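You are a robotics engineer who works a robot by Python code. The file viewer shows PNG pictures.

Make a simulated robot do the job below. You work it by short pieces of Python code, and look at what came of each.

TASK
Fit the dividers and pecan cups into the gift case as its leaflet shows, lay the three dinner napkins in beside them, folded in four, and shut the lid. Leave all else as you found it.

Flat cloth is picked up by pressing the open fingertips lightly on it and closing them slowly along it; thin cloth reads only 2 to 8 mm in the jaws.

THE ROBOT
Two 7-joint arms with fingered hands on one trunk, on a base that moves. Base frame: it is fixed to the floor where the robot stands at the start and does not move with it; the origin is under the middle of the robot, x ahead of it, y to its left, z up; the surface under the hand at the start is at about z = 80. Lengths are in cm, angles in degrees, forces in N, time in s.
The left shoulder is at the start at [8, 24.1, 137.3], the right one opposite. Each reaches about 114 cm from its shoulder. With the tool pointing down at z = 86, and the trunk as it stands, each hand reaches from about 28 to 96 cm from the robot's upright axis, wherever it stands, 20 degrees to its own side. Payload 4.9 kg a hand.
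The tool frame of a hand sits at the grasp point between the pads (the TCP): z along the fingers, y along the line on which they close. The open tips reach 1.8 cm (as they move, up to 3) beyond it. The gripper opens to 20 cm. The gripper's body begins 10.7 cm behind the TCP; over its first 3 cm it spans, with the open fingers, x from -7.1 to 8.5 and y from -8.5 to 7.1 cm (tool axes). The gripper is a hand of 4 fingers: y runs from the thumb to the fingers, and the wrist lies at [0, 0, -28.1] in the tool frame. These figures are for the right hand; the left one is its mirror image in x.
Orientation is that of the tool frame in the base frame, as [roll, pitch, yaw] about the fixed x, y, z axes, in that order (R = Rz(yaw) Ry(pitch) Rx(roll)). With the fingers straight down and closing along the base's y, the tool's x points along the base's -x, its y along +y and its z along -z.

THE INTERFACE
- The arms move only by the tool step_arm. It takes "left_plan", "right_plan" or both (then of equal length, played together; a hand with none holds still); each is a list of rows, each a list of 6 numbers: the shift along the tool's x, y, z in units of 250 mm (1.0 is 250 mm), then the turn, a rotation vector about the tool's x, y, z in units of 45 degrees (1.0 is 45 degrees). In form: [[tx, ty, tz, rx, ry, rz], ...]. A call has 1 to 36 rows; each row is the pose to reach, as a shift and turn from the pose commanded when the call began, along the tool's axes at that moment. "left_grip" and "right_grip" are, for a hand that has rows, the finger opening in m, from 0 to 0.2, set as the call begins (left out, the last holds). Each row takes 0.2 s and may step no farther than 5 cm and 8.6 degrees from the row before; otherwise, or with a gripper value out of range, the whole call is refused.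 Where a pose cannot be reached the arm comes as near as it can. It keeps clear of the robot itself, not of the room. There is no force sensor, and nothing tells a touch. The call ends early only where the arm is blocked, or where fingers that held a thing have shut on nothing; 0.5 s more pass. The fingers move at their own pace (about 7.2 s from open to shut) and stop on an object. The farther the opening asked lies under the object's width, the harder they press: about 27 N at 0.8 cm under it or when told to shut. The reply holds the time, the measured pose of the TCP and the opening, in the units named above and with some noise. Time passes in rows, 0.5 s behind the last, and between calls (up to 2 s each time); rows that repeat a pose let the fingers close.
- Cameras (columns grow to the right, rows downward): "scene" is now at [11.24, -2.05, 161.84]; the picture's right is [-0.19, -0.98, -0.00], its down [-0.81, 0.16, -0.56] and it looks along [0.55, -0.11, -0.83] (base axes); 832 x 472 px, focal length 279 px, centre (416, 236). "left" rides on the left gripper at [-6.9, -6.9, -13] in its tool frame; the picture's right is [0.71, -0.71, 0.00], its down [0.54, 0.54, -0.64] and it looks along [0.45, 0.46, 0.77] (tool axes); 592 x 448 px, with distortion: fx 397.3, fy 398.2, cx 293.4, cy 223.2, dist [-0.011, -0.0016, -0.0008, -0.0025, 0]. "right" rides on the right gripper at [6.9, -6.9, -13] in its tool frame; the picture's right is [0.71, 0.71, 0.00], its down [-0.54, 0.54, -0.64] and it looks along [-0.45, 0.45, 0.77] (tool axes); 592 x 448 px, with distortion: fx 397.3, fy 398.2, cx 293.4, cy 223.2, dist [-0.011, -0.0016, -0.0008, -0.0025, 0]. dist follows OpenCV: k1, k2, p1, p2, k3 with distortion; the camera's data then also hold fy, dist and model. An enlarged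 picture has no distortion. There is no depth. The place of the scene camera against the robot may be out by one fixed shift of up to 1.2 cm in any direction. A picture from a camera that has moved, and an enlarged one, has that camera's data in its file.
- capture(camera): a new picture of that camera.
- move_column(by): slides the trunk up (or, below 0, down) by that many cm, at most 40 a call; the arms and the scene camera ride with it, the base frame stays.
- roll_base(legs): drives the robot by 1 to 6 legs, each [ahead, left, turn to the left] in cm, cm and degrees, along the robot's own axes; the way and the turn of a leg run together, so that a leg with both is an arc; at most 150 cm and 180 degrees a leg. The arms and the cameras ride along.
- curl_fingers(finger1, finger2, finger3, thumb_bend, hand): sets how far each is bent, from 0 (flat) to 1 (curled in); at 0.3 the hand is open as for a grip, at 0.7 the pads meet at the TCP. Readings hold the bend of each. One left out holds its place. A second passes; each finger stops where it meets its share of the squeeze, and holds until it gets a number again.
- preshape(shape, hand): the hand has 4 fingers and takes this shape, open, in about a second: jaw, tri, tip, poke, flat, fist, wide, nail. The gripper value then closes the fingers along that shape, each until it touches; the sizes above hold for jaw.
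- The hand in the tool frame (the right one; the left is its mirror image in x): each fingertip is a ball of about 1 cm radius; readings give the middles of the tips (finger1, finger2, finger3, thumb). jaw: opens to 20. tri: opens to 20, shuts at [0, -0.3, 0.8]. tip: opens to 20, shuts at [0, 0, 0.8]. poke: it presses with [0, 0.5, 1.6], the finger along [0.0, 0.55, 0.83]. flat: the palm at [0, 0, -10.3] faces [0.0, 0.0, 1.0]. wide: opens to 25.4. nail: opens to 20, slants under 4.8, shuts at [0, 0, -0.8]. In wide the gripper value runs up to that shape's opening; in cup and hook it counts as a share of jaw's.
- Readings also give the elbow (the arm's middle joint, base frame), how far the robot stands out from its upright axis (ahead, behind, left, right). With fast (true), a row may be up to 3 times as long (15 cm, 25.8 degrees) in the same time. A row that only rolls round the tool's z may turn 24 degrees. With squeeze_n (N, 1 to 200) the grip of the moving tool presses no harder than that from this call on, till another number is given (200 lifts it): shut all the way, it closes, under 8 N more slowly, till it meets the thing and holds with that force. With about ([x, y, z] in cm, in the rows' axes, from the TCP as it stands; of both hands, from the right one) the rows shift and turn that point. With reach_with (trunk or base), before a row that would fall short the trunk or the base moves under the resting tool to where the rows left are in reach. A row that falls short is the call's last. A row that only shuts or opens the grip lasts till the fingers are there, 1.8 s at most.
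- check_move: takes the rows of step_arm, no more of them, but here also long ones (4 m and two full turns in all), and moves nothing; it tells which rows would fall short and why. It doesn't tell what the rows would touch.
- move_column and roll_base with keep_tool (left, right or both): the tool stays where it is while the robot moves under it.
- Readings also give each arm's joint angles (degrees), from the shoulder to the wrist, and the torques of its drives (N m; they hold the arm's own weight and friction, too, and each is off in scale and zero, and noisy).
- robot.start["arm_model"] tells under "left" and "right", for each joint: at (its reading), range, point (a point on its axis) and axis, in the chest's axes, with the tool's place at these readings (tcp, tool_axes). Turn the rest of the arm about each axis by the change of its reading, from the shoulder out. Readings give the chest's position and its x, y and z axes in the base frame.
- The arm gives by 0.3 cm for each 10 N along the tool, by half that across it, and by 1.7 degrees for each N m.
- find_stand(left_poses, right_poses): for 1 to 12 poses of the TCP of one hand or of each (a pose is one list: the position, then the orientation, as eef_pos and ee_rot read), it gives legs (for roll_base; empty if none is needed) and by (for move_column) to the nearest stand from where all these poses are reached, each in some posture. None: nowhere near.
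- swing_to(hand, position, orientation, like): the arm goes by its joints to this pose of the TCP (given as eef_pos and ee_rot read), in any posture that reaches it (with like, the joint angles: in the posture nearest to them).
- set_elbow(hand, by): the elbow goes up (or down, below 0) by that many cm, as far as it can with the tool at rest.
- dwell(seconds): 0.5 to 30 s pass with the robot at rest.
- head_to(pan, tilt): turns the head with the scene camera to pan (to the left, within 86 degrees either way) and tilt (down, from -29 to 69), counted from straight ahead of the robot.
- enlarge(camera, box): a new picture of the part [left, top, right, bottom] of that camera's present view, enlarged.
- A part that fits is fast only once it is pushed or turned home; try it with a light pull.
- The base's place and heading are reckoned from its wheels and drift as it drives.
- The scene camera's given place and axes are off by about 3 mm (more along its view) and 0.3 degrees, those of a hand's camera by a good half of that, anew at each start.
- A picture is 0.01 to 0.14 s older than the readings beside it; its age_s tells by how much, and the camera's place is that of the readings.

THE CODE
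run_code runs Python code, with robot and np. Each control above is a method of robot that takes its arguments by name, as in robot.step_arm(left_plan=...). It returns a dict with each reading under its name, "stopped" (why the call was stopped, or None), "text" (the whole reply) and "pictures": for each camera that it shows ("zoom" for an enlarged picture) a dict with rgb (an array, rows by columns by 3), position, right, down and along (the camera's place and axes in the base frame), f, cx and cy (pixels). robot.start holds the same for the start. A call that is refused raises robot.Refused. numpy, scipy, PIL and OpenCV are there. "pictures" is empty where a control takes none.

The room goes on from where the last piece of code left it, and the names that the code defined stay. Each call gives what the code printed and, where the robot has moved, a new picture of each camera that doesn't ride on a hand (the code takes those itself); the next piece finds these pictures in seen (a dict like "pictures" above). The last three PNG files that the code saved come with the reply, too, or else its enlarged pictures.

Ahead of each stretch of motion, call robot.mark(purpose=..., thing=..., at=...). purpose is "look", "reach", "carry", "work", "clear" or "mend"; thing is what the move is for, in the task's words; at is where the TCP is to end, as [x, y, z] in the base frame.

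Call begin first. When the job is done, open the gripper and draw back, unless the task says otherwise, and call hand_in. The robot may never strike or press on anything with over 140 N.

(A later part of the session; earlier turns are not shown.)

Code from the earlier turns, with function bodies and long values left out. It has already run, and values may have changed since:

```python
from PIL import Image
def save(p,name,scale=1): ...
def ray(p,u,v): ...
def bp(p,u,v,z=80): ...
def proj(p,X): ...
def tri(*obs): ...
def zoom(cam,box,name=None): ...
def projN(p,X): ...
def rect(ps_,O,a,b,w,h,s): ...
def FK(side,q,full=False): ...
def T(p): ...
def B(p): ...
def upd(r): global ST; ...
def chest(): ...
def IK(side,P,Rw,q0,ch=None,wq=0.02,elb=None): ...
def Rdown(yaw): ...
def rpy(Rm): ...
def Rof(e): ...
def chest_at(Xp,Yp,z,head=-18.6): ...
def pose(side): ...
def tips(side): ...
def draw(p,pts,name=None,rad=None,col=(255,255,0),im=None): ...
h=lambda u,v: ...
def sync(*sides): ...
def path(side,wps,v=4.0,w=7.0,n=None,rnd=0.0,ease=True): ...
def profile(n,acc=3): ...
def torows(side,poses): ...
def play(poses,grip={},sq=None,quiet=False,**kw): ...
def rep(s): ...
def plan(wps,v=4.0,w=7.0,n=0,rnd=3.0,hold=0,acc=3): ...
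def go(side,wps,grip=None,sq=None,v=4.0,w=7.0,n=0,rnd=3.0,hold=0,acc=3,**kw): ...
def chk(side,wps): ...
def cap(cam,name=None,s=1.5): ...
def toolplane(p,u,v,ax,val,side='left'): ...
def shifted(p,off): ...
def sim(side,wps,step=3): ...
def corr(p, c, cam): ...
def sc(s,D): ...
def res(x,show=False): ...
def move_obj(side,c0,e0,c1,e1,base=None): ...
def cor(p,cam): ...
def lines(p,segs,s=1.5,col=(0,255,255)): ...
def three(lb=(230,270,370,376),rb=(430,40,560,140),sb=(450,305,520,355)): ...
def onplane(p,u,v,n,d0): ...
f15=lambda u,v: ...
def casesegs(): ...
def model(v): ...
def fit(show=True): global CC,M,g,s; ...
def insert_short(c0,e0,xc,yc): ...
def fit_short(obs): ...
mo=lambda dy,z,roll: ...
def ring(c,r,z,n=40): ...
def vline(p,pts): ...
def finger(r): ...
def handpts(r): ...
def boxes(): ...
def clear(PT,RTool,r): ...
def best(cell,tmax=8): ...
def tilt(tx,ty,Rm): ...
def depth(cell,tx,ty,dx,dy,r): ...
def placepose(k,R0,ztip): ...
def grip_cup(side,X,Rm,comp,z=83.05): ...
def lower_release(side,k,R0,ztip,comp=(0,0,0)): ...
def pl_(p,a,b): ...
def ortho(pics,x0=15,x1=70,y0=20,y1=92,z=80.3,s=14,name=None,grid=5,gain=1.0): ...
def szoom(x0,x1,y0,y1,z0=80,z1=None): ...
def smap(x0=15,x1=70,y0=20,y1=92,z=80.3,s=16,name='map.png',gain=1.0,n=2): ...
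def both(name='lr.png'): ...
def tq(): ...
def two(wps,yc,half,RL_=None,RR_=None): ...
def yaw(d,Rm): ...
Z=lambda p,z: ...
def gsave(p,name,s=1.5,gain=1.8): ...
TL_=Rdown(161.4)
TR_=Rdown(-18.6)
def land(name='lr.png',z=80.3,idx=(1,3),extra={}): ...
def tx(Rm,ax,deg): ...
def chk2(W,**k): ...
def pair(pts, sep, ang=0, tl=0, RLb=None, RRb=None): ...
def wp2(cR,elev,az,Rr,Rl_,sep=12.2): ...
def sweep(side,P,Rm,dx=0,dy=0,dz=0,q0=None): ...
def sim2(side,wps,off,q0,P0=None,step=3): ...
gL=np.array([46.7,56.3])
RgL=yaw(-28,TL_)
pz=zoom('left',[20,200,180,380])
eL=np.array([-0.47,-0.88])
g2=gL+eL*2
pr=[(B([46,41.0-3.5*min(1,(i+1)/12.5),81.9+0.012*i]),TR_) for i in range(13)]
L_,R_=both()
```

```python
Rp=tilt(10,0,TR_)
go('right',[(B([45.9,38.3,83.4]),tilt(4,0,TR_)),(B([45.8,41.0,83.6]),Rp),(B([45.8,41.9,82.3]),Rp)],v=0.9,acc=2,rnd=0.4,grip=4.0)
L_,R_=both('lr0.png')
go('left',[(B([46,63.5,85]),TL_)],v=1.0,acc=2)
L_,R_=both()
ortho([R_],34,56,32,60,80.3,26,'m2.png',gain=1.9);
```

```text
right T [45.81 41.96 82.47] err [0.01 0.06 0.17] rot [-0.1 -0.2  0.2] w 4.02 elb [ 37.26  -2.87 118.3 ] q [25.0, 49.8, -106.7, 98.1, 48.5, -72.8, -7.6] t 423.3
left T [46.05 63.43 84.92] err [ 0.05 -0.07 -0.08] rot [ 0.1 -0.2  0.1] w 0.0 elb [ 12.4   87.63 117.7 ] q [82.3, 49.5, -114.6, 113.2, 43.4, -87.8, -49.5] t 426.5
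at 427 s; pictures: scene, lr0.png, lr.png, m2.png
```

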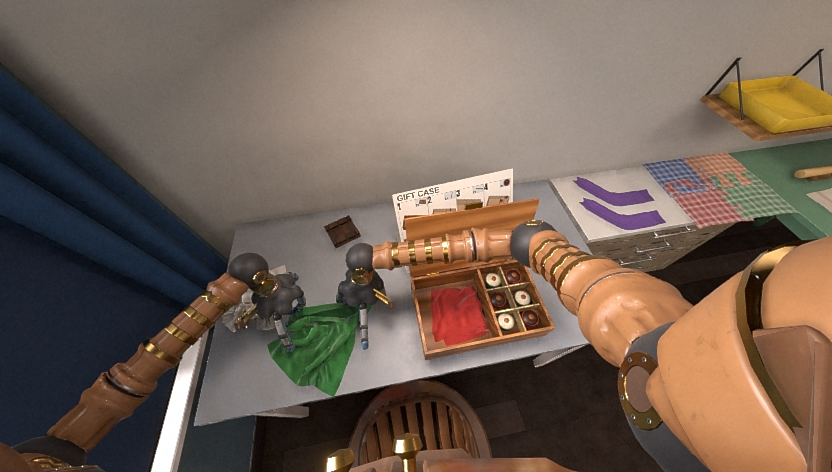

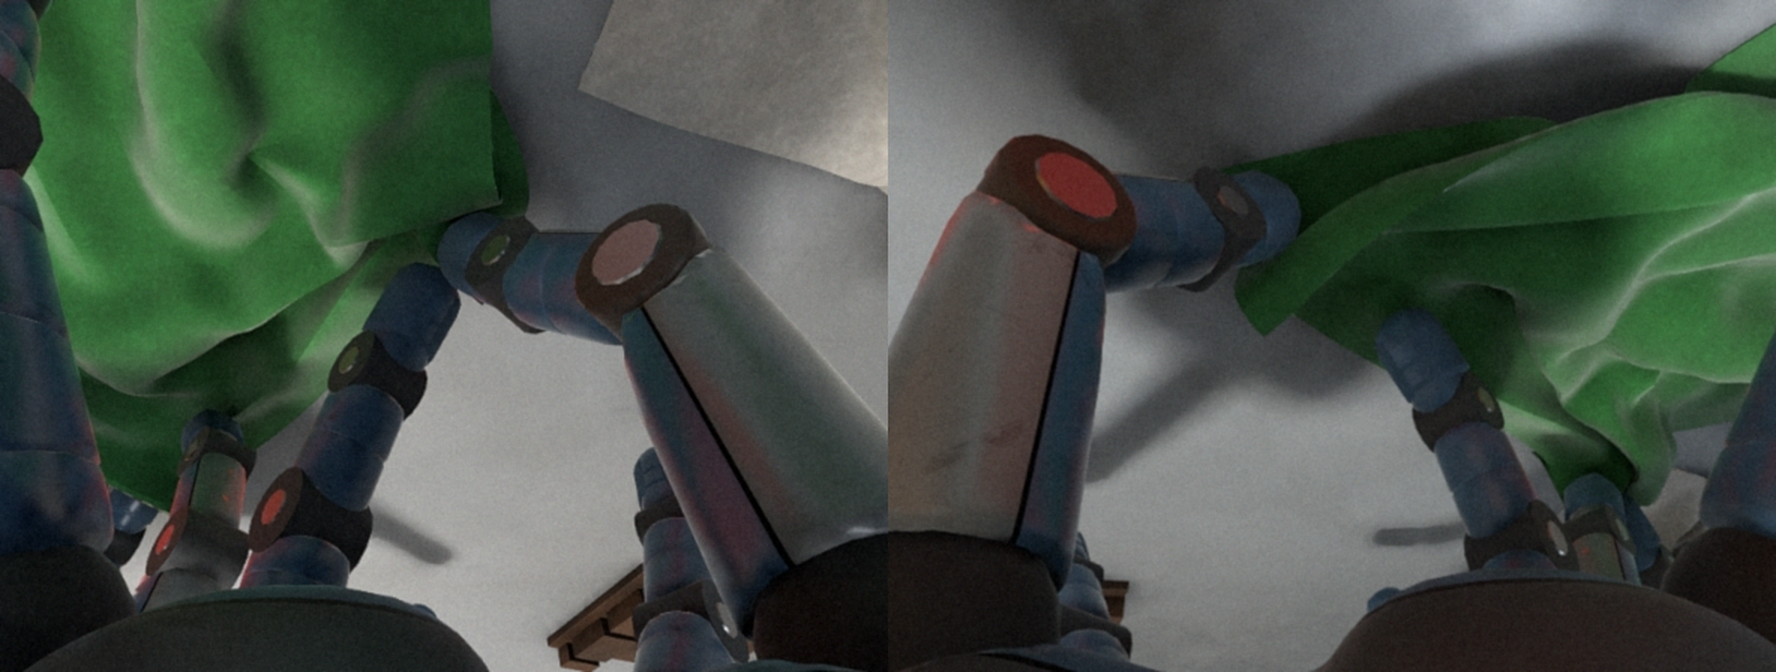

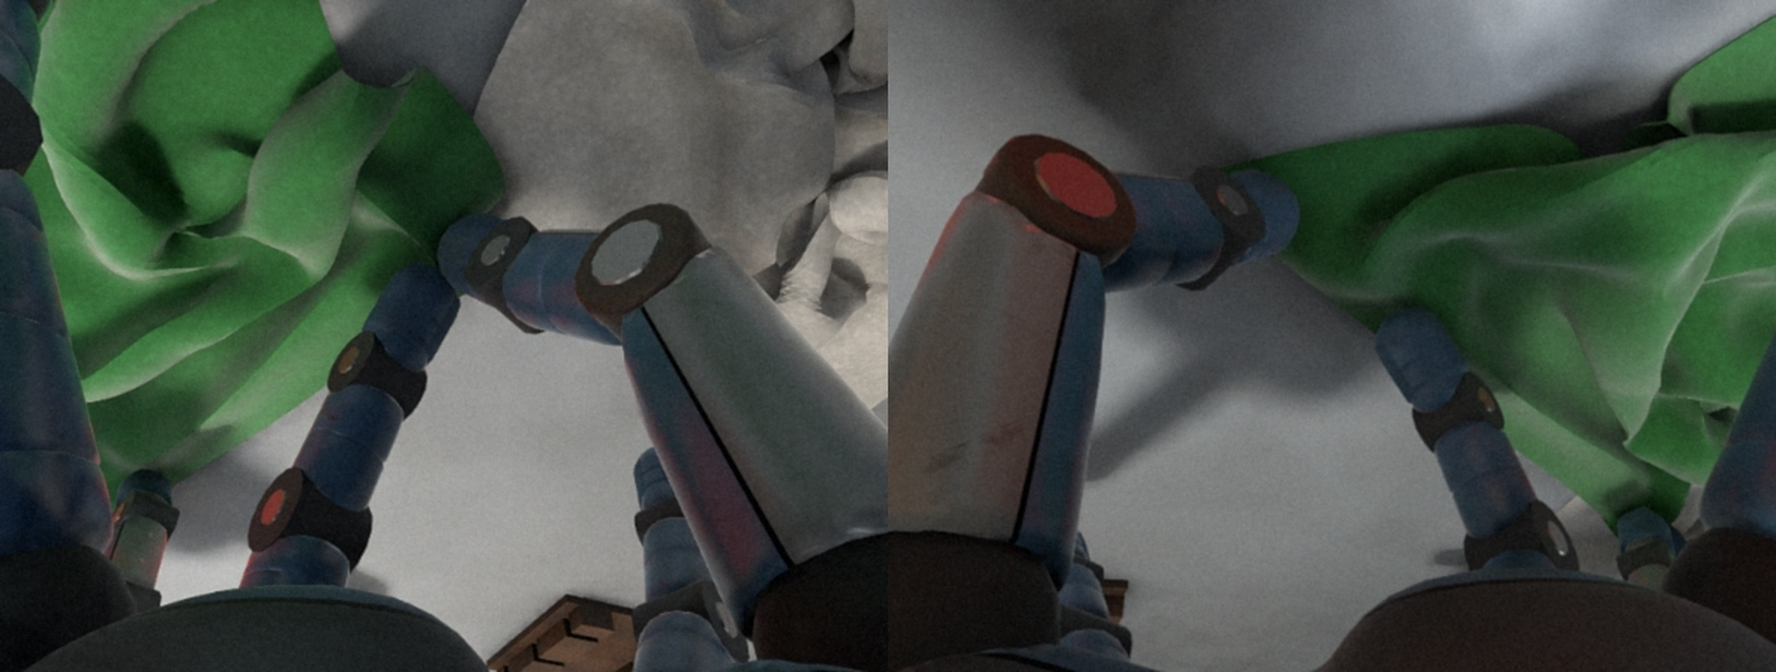

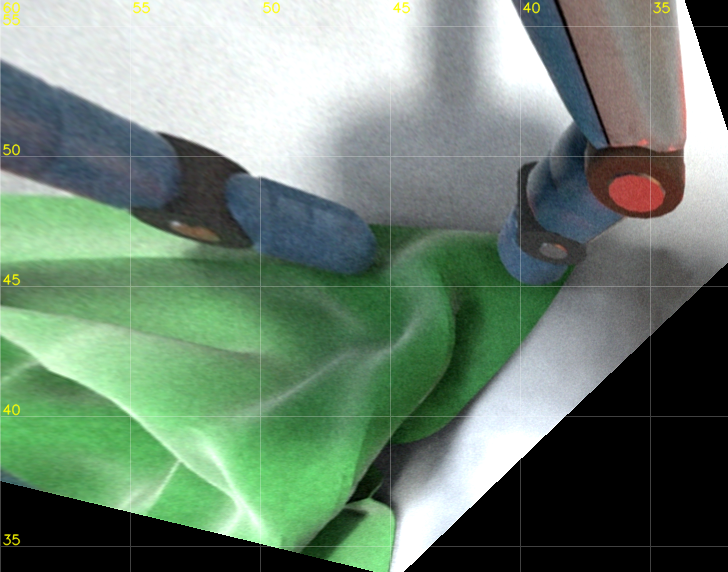

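```python
go('right',[(B([45.8,42.1,81.62]),TR_)],v=0.5,w=3.5,acc=2)
play({'right':[(B([45.8,42.1+2.0*min(1,(i+1)/7),81.65]),TR_) for i in range(8)]},{'right':0},sq=15)
robot.mark(purpose='work',thing='green napkin',at=list(B([33,58,115])))
play(plan({'left':[(B([45,62,90]),TL_),(B([42,58.2,97]),TL_)],'right':[(B([45,42.5,88]),TR_),(B([42,38,97]),TR_)]},v=1.8,acc=3,rnd=1.5))
L_,R_=both()
```

```text
right T [45.79 42.25 81.99] err [-0.01  0.15  0.37] rot [-0.1 -0.1  0.1] w 4.02 elb [ 39.59   2.14 119.6 ] q [15.8, 51.9, -104.5, 93.0, 50.3, -80.5, -3.7] t 430.1
right T [45.84 44.14 82.04] err [0.04 0.04 0.39] rot [ 0.1 -0.1  0. ] w 0.0 elb [ 39.74   3.88 119.5 ] q [13.0, 51.7, -102.7, 91.0, 50.6, -80.6, -3.6] t 432.3
left T [42.05 58.04 96.89] err [ 0.05 -0.16 -0.11] rot [ 0.1 -0.2  0.1] w 0.0 elb [ 15.05  89.47 120.5 ] q [78.5, 53.9, -110.0, 130.8, 50.1, -100.0, -35.4] t 435.4
right T [41.97 38.04 97.07] err [-0.03  0.04  0.07] rot [ 0.1 -0.1  0.1] w 0.0 elb [ 41.53  -3.64 124.  ] q [23.6, 58.5, -100.8, 116.1, 56.9, -94.8, 4.7] t 435.4
at 436 s; pictures: scene, lr.png
```

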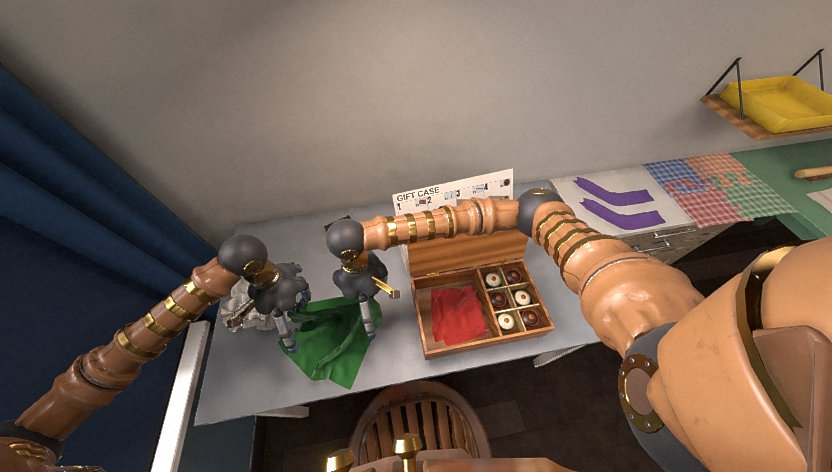

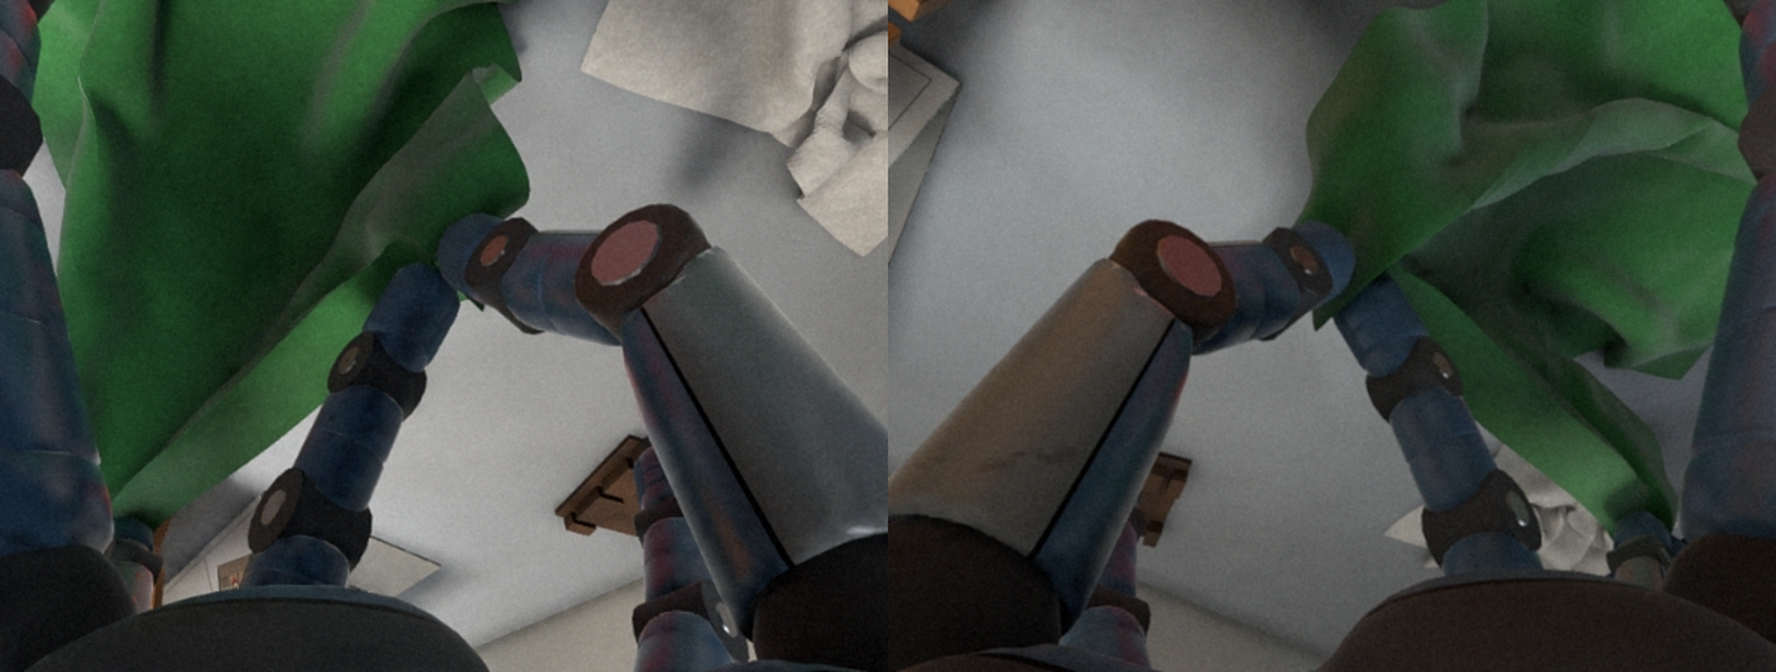

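```python
upd(robot.move_column(by=19)); sync('left','right'); rep('left'); rep('right')
W=two([(31,116)],45.5,10.4,TL_,TR_)
sim('left',W['left']); sim('right',W['right'])
play(plan(W,v=1.6,acc=3))
L_,R_=both()
ps=szoom(20,42,26,66,80,116); Image.fromarray(ps['rgb']).save('z.png')
```

```text
left T [ 42.1   58.08 115.82] err [0. 0. 0.] rot [0. 0. 0.] w 0.0 elb [ 14.95  89.44 139.6 ] q [78.6, 54.0, -110.1, 130.7, 50.1, -99.9, -35.5] t 440.4
right T [ 41.99  38.08 115.95] err [0. 0. 0.] rot [0. 0. 0.] w 0.0 elb [ 41.53  -3.64 143.  ] q [23.5, 58.5, -101.0, 116.1, 56.9, -94.7, 4.8] t 440.4
0 [ 41.49  57.96 115.83] [  78.   54. -110.  131.   50. -100.  -35.] 0.0 elb [ 15.32  89.83 139.12]
3 [ 33.47  56.39 115.96] [  85.   54. -121.  141.   45. -101.  -29.] 0.0 elb [ 10.91  90.85 139.03]
5 [ 31.   55.9 116. ] [  87.   55. -125.  144.   43. -101.  -27.] 0.0 elb [  9.66  91.14 139.14]
0 [ 41.38  37.92 115.95] [  24.   58. -102.  117.   57.  -94.    5.] 0.0 elb [ 41.33  -3.6  143.02]
3 [ 33.44  35.76 115.99] [  28.   56. -108.  127.   53.  -97.   13.] 0.0 elb [ 39.48  -5.19 141.21]
5 [ 31.   35.1 116. ] [  28.   55. -110.  130.   51.  -98.   16.] 0.0 elb [ 38.93  -5.48 140.64]
left T [ 30.9   55.81 116.11] err [-0.1  -0.09  0.11] rot [ 0.  -0.2  0.1] w 0.0 elb [ 10.42  91.93 141.4 ] q [85.4, 58.2, -125.4, 144.4, 44.1, -98.0, -24.7] t 443.4
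right T [ 30.93  35.13 116.07] err [-0.07  0.03  0.07] rot [-0.2 -0.1 -0. ] w 0.0 elb [ 38.85  -5.39 140.1 ] q [27.6, 54.8, -109.5, 130.0, 51.1, -99.5, 16.0] t 443.4
at 445 s; pictures: scene, lr.png, z.png
```

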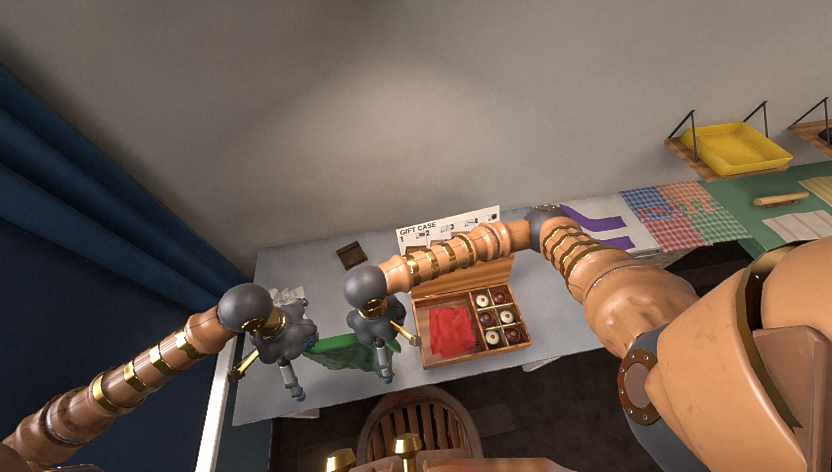

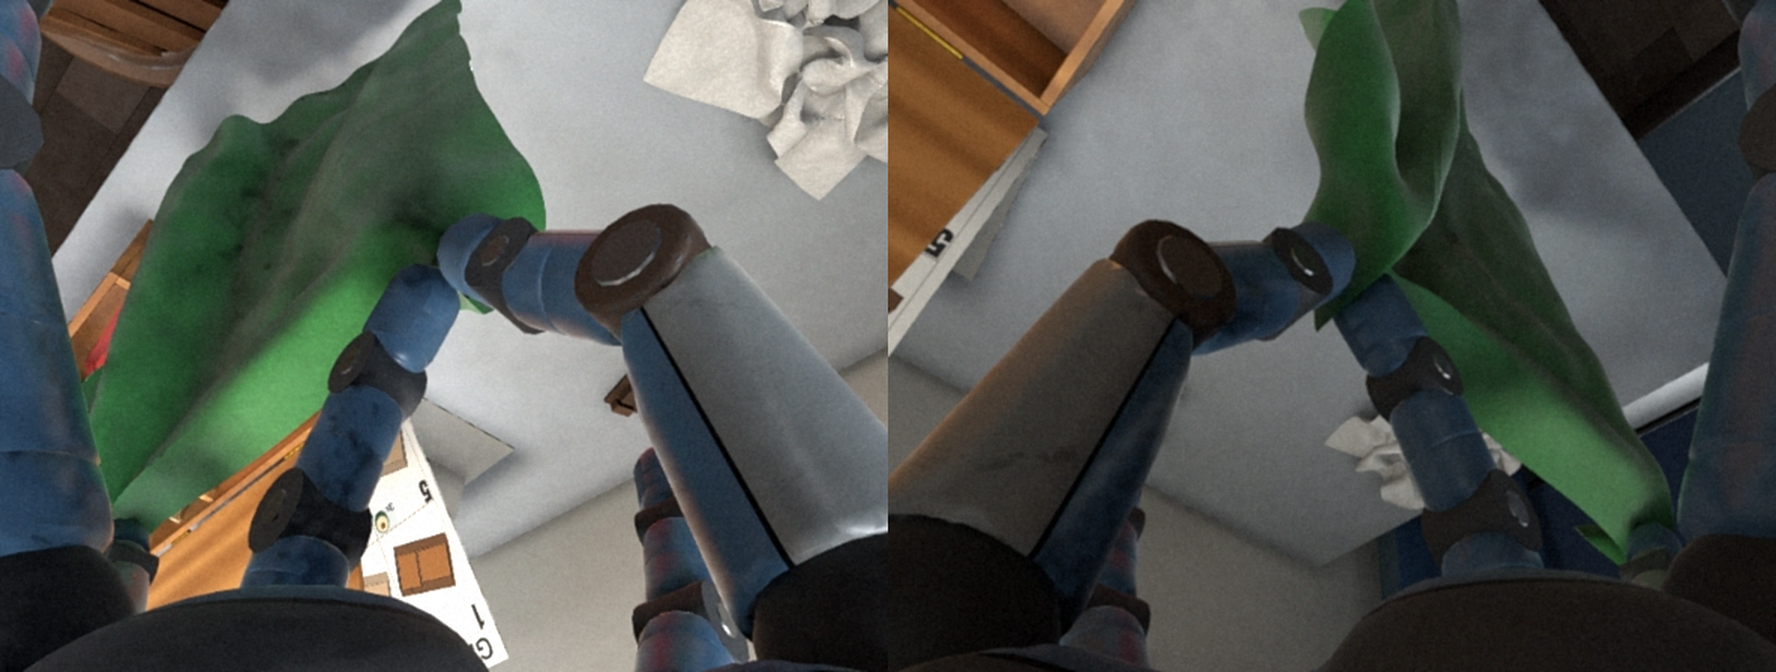

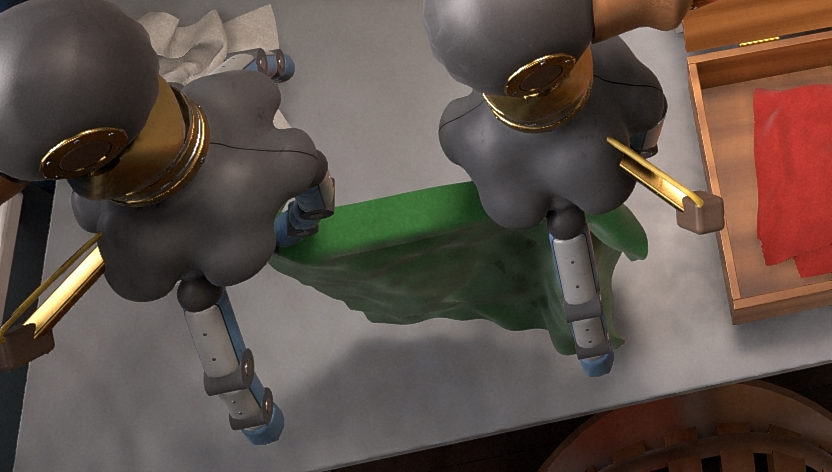

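```python
for a_ in ((623,343),(630,260),(645,250)):
    X,e=tri((ps,*a_),(R_,*f15(1298-888,12))); print(a_,T(X),e)
for a_ in ((365,322),(345,303)):
  for l_ in ((458,0),(472,68)):
    X,e=tri((ps,*a_),(L_,*f15(*l_))); print(a_,l_,T(X),e)
print(T(bp(ps,623,343,82.5)),T(bp(ps,365,322,82.5)),T(bp(R_,*f15(1298-888,12),82.5)))
pz=szoom(20,40,24,46,80,100); Image.fromarray(np.clip(pz['rgb']*1.5,0,255).astype(np.uint8)).save('z.png')
```

```text
(623, 343) [ 24.41  32.12 108.06] [4.01, 4.01]
(630, 260) [33.32 33.66 76.28] [0.47, 0.47]
(645, 250) [30.23 31.78 93.54] [0.46, 0.46]
(365, 322) (458, 0) [30.46 57.71 85.16] [0.32, 0.32]
(365, 322) (472, 68) [30.91 56.38 91.53] [2.03, 2.03]
(345, 303) (458, 0) [30.46 58.17 90.34] [0.48, 0.48]
(345, 303) (472, 68) [31.09 57.01 94.75] [1.1, 1.1]
[24.53 35.   82.5 ] [30.68 58.43 82.5 ] [32.65 33.16 82.5 ]
at 447 s; pictures: z.png
```

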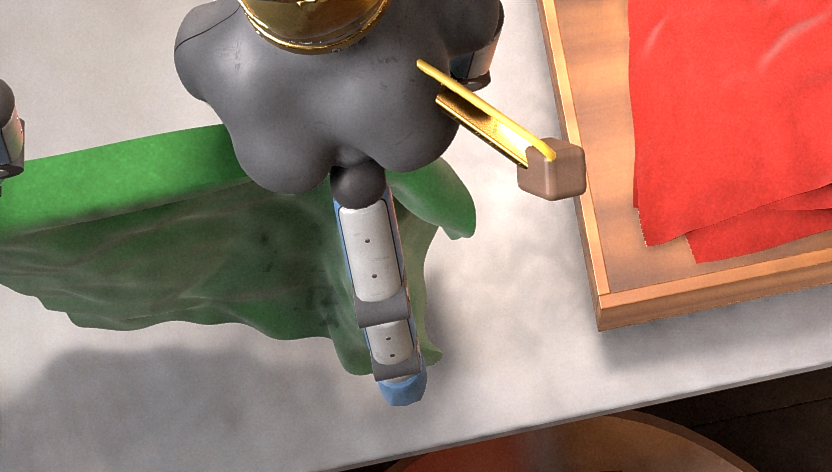

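```python
def zw(pts,yc,half):
    W={'left':[],'right':[]}
    for q in pts:
        x_,z_,p_=q[:3]; y_=q[3] if len(q)>3 else yc
        W['left'].append((B([x_,y_+half,z_]),tilt(0,-p_,TL_))); W['right'].append((B([x_,y_-half,z_]),tilt(0,-p_,TR_)))
    return W
W=zw([(51,116,50),(51,113,50),(48,109.5,50),(31,96.5,30),(38,93,20),(47,86,5),(49.5,82.5,0)],46.5,10.4)
sim('left',W['left'],2); sim('right',W['right'],2); chk2(W)
```

```text
0 [ 31.45  55.92 116.  ] [  85.   58. -125.  144.   43.  -98.  -25.] 0.0 elb [ 11.07  92.23 140.92]
2 [ 35.06  56.1  116.  ] [  85.   59. -127.  144.   34.  -93.  -25.] 0.0 elb [ 10.49  92.58 141.27]
4 [ 40.46  56.37 116.  ] [  87.   59. -130.  143.   19.  -85.  -25.] 0.0 elb [  9.26  92.75 141.26]
6 [ 45.87  56.64 115.99] [  89.   58. -134.  140.    3.  -75.  -23.] 0.0 elb [  7.77  92.29 140.39]
8 [ 50.08  56.86 114.67] [  92.   55. -140.  133.  -15.  -65.  -19.] 0.0 elb [  5.53  90.88 138.41]
10 [ 47.42  56.9  109.34] [  95.   54. -147.  129.  -21.  -60.  -15.] 0.0 elb [  3.32  90.13 137.53]
12 [ 41.46  56.9  104.5 ] [  92.   56. -147.  128.  -10.  -63.  -16.] 2.85 elb [  5.03  91.05 138.61]
14 [35.39 56.9  99.81] [  93.   55. -147.  126.    1.  -65.  -22.] 5.69 elb [  4.6   90.63 138.09]
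16 [33.69 56.9  95.53] [  93.   52. -147.  121.    7.  -65.  -26.] 4.94 elb [  4.92  89.37 136.65]
18 [39.68 56.9  91.59] [  88.   48. -143.  111.   13.  -63.  -29.] 0.0 elb [  7.89  87.07 134.47]
20 [45.7 56.9 86.8] [  74.   43. -128.   95.   30.  -64.  -40.] 0.0 elb [ 15.48  83.01 132.58]
22 [49.11 56.9  83.  ] [  62.   41. -118.   80.   39.  -64.  -47.] 0.0 elb [ 20.42  79.12 131.7 ]
23 [49.5 56.9 82.5] [  61.   41. -117.   78.   40.  -64.  -48.] 0.0 elb [ 21.04  78.55 131.62]
0 [ 31.45  35.12 116.  ] [  28.   55. -110.  130.   50.  -99.   15.] 0.0 elb [ 38.77  -5.46 140.59]
2 [ 35.06  35.3  116.  ] [  27.   57. -112.  130.   42.  -99.   17.] 0.0 elb [ 39.93  -4.97 141.87]
4 [ 40.46  35.57 116.  ] [  24.   60. -115.  129.   29.  -99.   20.] 0.0 elb [ 41.41  -4.03 143.56]
6 [ 45.87  35.84 115.99] [  22.   63. -120.  126.   17. -100.   23.] 0.0 elb [ 42.62  -2.77 144.86]
8 [ 50.08  36.06 114.67] [  19.   63. -126.  120.    3. -100.   27.] 0.0 elb [ 43.09  -0.86 144.84]
10 [ 47.42  36.1  109.34] [  17.   59. -130.  116.   -0.  -99.   30.] 0.0 elb [ 41.48   0.34 141.89]
12 [ 41.46  36.1  104.5 ] [  18.   54. -132.  115.    2.  -97.   32.] 0.0 elb [ 39.31   0.69 138.93]
14 [35.39 36.1  99.81] [  18.   50. -134.  113.    4.  -95.   33.] 0.0 elb [ 36.96   1.07 136.22]
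16 [33.69 36.1  95.53] [  19.   49. -134.  109.   10.  -87.   31.] 0.0 elb [ 36.05   0.47 135.44]
18 [39.68 36.1  91.59] [  21.   51. -129.   99.   24.  -72.   20.] 0.0 elb [ 37.43  -0.46 137.09]
20 [45.7 36.1 86.8] [  17.   51. -122.   82.   41.  -60.    2.] 0.0 elb [ 38.19   1.65 137.41]
22 [49.11 36.1  83.  ] [  12.   49. -116.   67.   54.  -55.  -13.] 0.0 elb [ 37.81   5.16 136.46]
23 [49.5 36.1 82.5] [  11.   49. -115.   64.   56.  -55.  -15.] 0.0 elb [ 37.71   5.77 136.3 ]
left hand would fall short: row 12, 13, 14, 15, 16, 17, 18 (row 12: joint 3 at its end (1 is at the shoulder); short by 3.9 cm and 4.0 degrees; another posture of the arm reaches the last pose; with reach_with the robot looks for a place from which the rows are in reach)
left fingertips at the last pose, as now bent (base frame): [[54.1, 41.9, 82.0], [64.8, 37.5, 81.7], [75.9, 34.6, 82.0], [65.4, 39.3, 81.8]]
right fingertips at the last pose, as now bent (base frame): [[47.4, 22.1, 82.0], [58.8, 19.3, 81.8], [69.4, 14.6, 82.0], [58.1, 17.5, 81.8]]
at 449 s; pictures: scene
```

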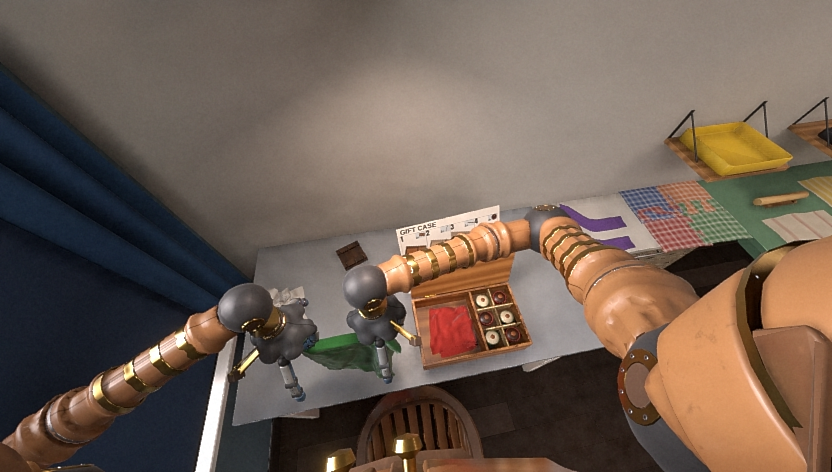

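```python
W=zw([(51,116.5,50)],46.5,10.4)
play(plan(W,v=1.8,w=5,acc=3))
L_,R_=both()
ps=szoom(42,58,26,66,80,116); Image.fromarray(np.clip(ps['rgb']*1.3,0,255).astype(np.uint8)).save('z.png')
```

```text
left T [ 50.88  56.81 116.56] err [-0.12 -0.09  0.06] rot [ 0.  -0.   0.1] w 0.0 elb [  7.2   91.47 140.3 ] q [89.6, 57.3, -137.4, 135.4, -12.6, -66.5, -17.0] t 454.5
right T [ 50.93  36.1  116.61] err [-0.07 -0.    0.11] rot [-0.19  0.2   0.27] w 0.0 elb [ 43.9   -1.26 146.  ] q [18.0, 65.0, -123.8, 121.7, 5.9, -101.4, 26.3] t 454.5
at 456 s; pictures: scene, lr.png, z.png
```

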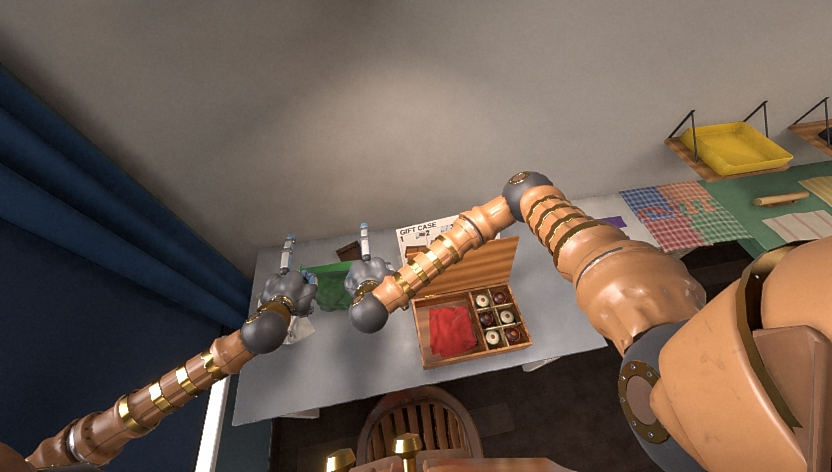

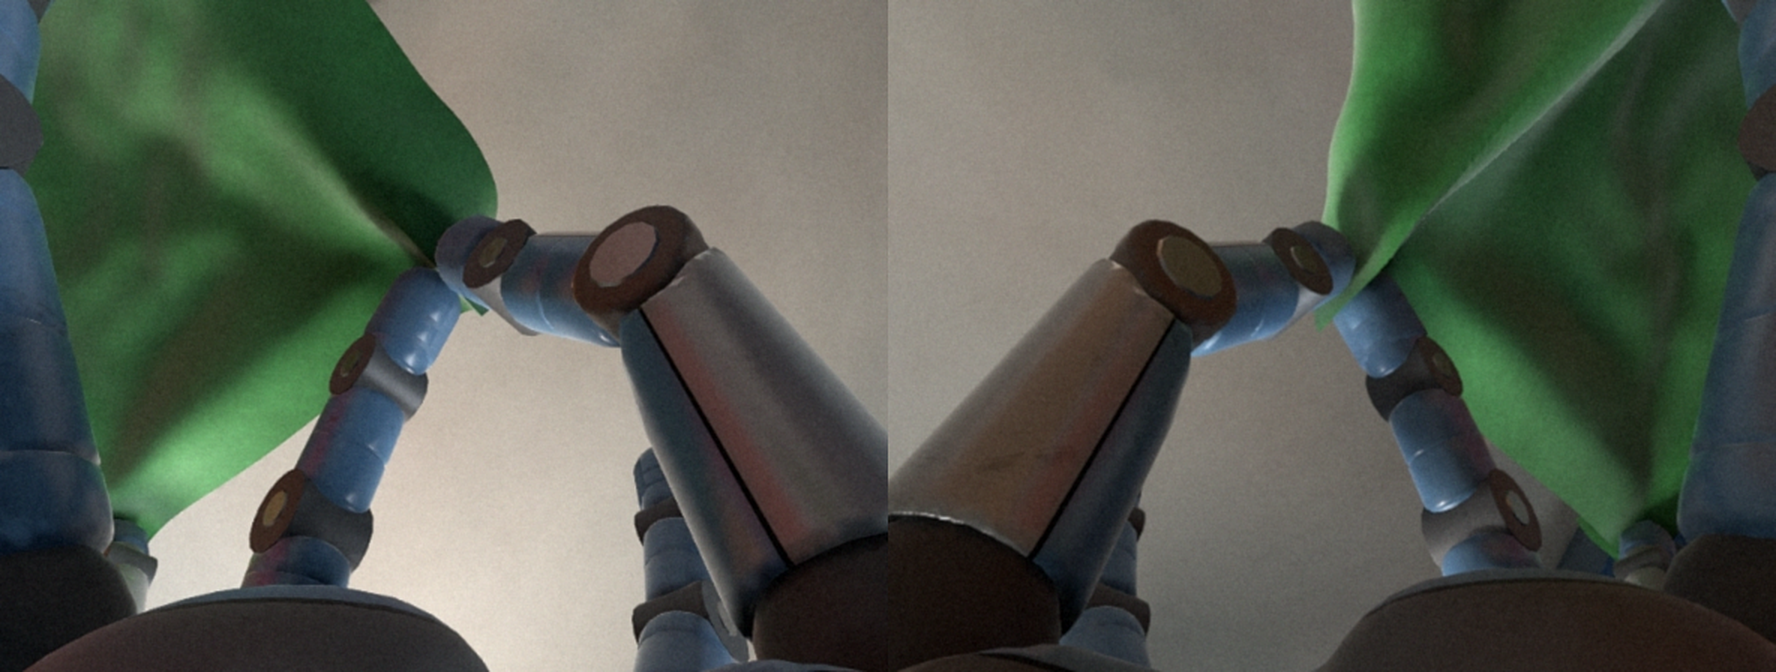

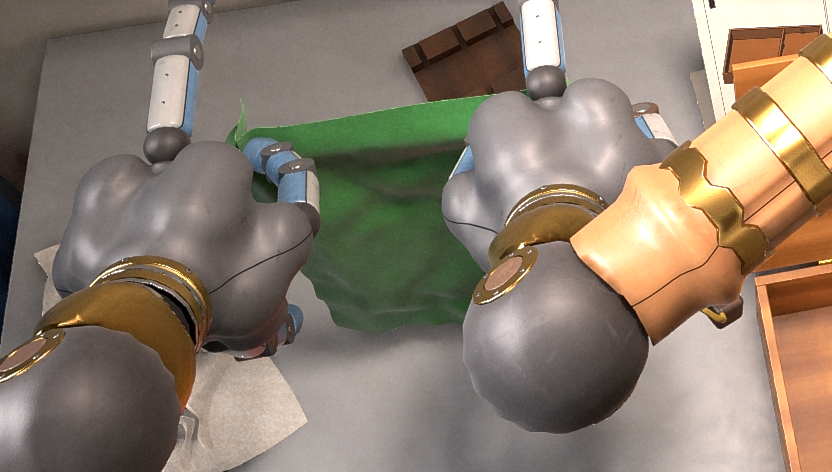

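```python
W=zw([(50.6,113.5,48),(48,110,40),(40,103,20),(30.5,96,3)],46.5,10.4)
sim('left',W['left'],3); chk2(W,v=1.8,w=5)
play(plan(W,v=1.8,w=5,acc=3,rnd=1.5))
L_,R_=both()
smap(22,60,24,70,80.3,18,'m.png',1.3);
ortho([L_,R_],22,60,24,70,80.3,18,'m2.png',gain=1.5);
```

```text
0 [ 50.83  56.9  115.91] [  89.   57. -137.  134.  -12.  -67.  -17.] 0.0 elb [  7.72  91.81 139.63]
3 [ 46.51  56.9  108.82] [  87.   57. -139.  131.   -1.  -68.  -19.] 0.0 elb [  9.02  91.79 139.79]
6 [ 38.21  56.9  101.72] [  84.   58. -140.  127.   17.  -72.  -22.] 0.0 elb [ 10.64  91.73 140.03]
9 [31.02 56.9  96.38] [  83.   57. -144.  122.   27.  -72.  -24.] 0.0 elb [ 10.9   91.09 139.25]
10 [30.5 56.9 96. ] [  83.   56. -144.  122.   28.  -72.  -24.] 0.0 elb [ 10.92  91.02 139.17]
every row is in reach
left fingertips at the last pose, as now bent (base frame): [[36.1, 47.9, 94.8], [46.9, 43.3, 95.2], [57.9, 40.6, 96.1], [47.3, 45.2, 95.3]]
right fingertips at the last pose, as now bent (base frame): [[29.5, 28.2, 94.9], [40.8, 25.4, 95.3], [51.4, 20.7, 96.1], [40.2, 23.7, 95.3]]
left T [30.35 56.77 96.1 ] err [-0.15 -0.13  0.1 ] rot [-0.1  -0.1  -0.01] w 0.0 elb [ 11.03  90.76 140.1 ] q [82.7, 57.4, -145.2, 122.0, 27.1, -71.1, -22.9] t 462.3
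right T [30.45 36.13 96.12] err [-0.05  0.03  0.12] rot [0.  0.1 0. ] w 0.0 elb [ 36.53  -2.9  136.6 ] q [24.4, 50.3, -126.6, 109.2, 36.2, -77.8, 16.0] t 462.3
at 464 s; pictures: scene, lr.png, m.png, m2.png
```

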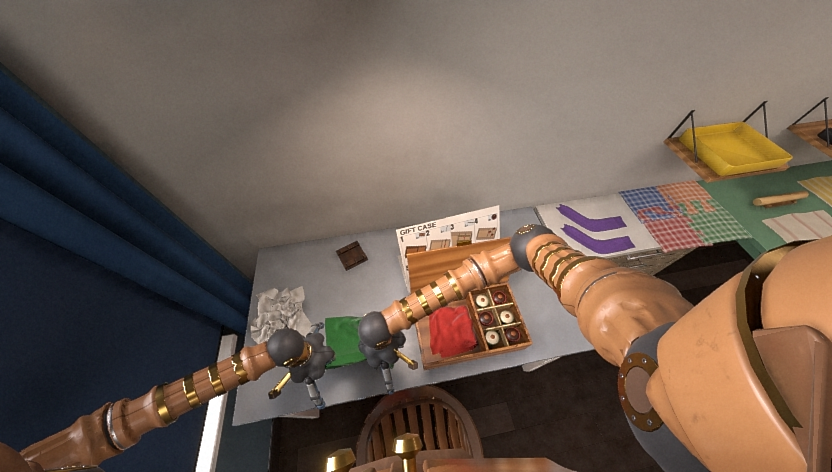

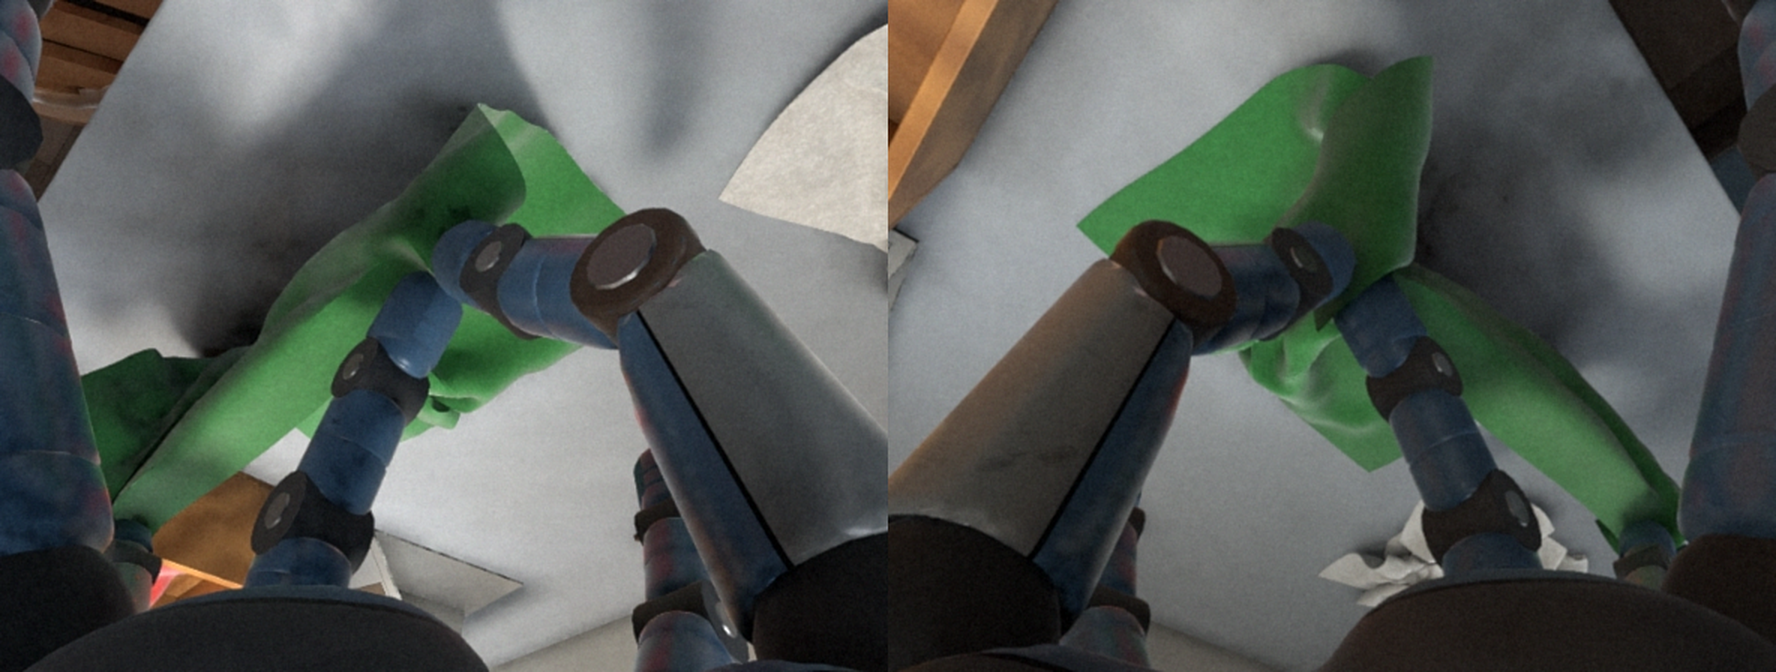

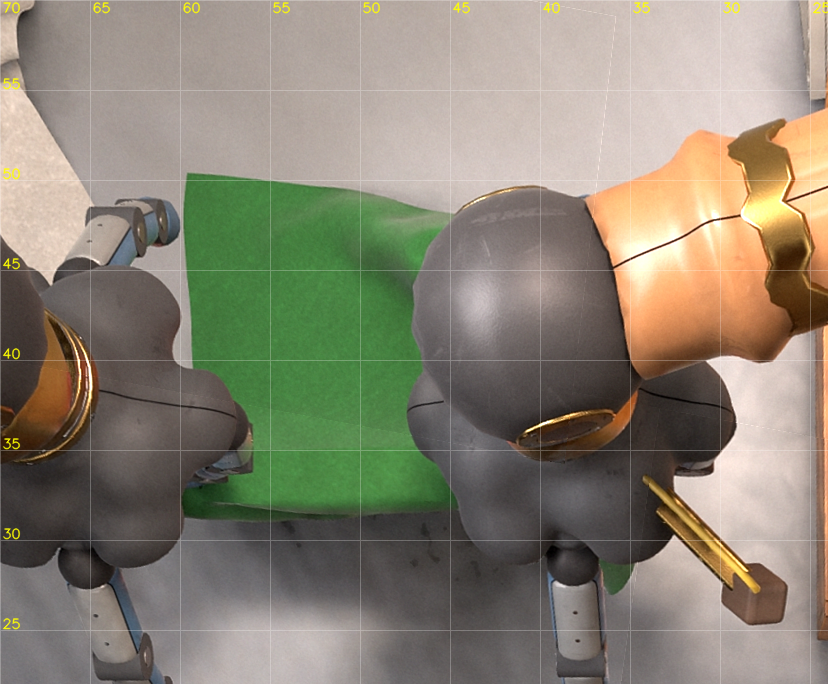

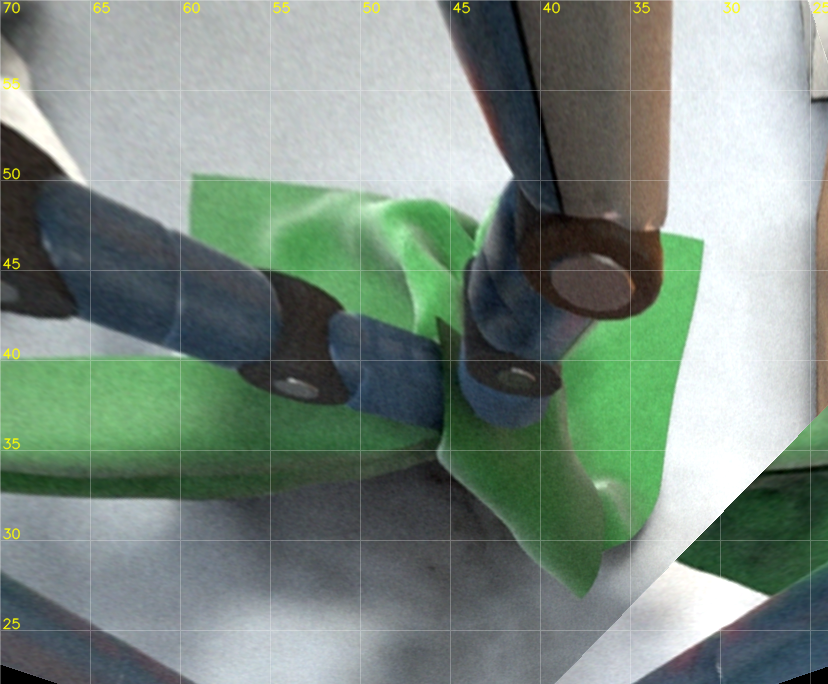

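```python
def edge(pts,half=10.4):
    # pts: X',Y',z,yaw(deg),tilt of hands (outer finger lower)
    W={'left':[],'right':[]}
    for x_,y_,z_,a_,t_ in pts:
        dd=np.array([-np.sin(np.radians(a_)),np.cos(np.radians(a_)),0])
        W['left'].append((B(np.array([x_,y_,z_])+dd*half),yaw(a_,tilt(-t_,0,TL_))))
        W['right'].append((B(np.array([x_,y_,z_])-dd*half),yaw(a_,tilt(t_,0,TR_))))
    return W
W=edge([(37,46.6,95,-2,0),(43.5,46.8,90,-5,2),(46.5,47,85.5,-7,4)])
play(plan(W,v=1.6,w=5,acc=3,rnd=2))
L_,R_=both()
smap(22,60,24,70,80.3,18,'m.png',1.3);
ortho([L_],36,60,48,72,80.3,24,'m2.png',gain=1.5);
```

```text
left T [47.64 57.28 85.58] err [-0.13 -0.05  0.08] rot [ 0.04  0.3  -0.1 ] w 0.0 elb [ 22.66  83.17 136.6 ] q [62.1, 50.2, -125.7, 86.2, 49.2, -58.1, -49.9] t 469.8
right T [45.19 36.59 85.63] err [-0.04 -0.08  0.13] rot [-0.29  0.14 -0.1 ] w 0.0 elb [ 36.05   0.1  135.2 ] q [20.4, 47.1, -117.1, 79.0, 47.1, -59.0, -2.0] t 469.8
at 471 s; pictures: scene, lr.png, m.png, m2.png
```

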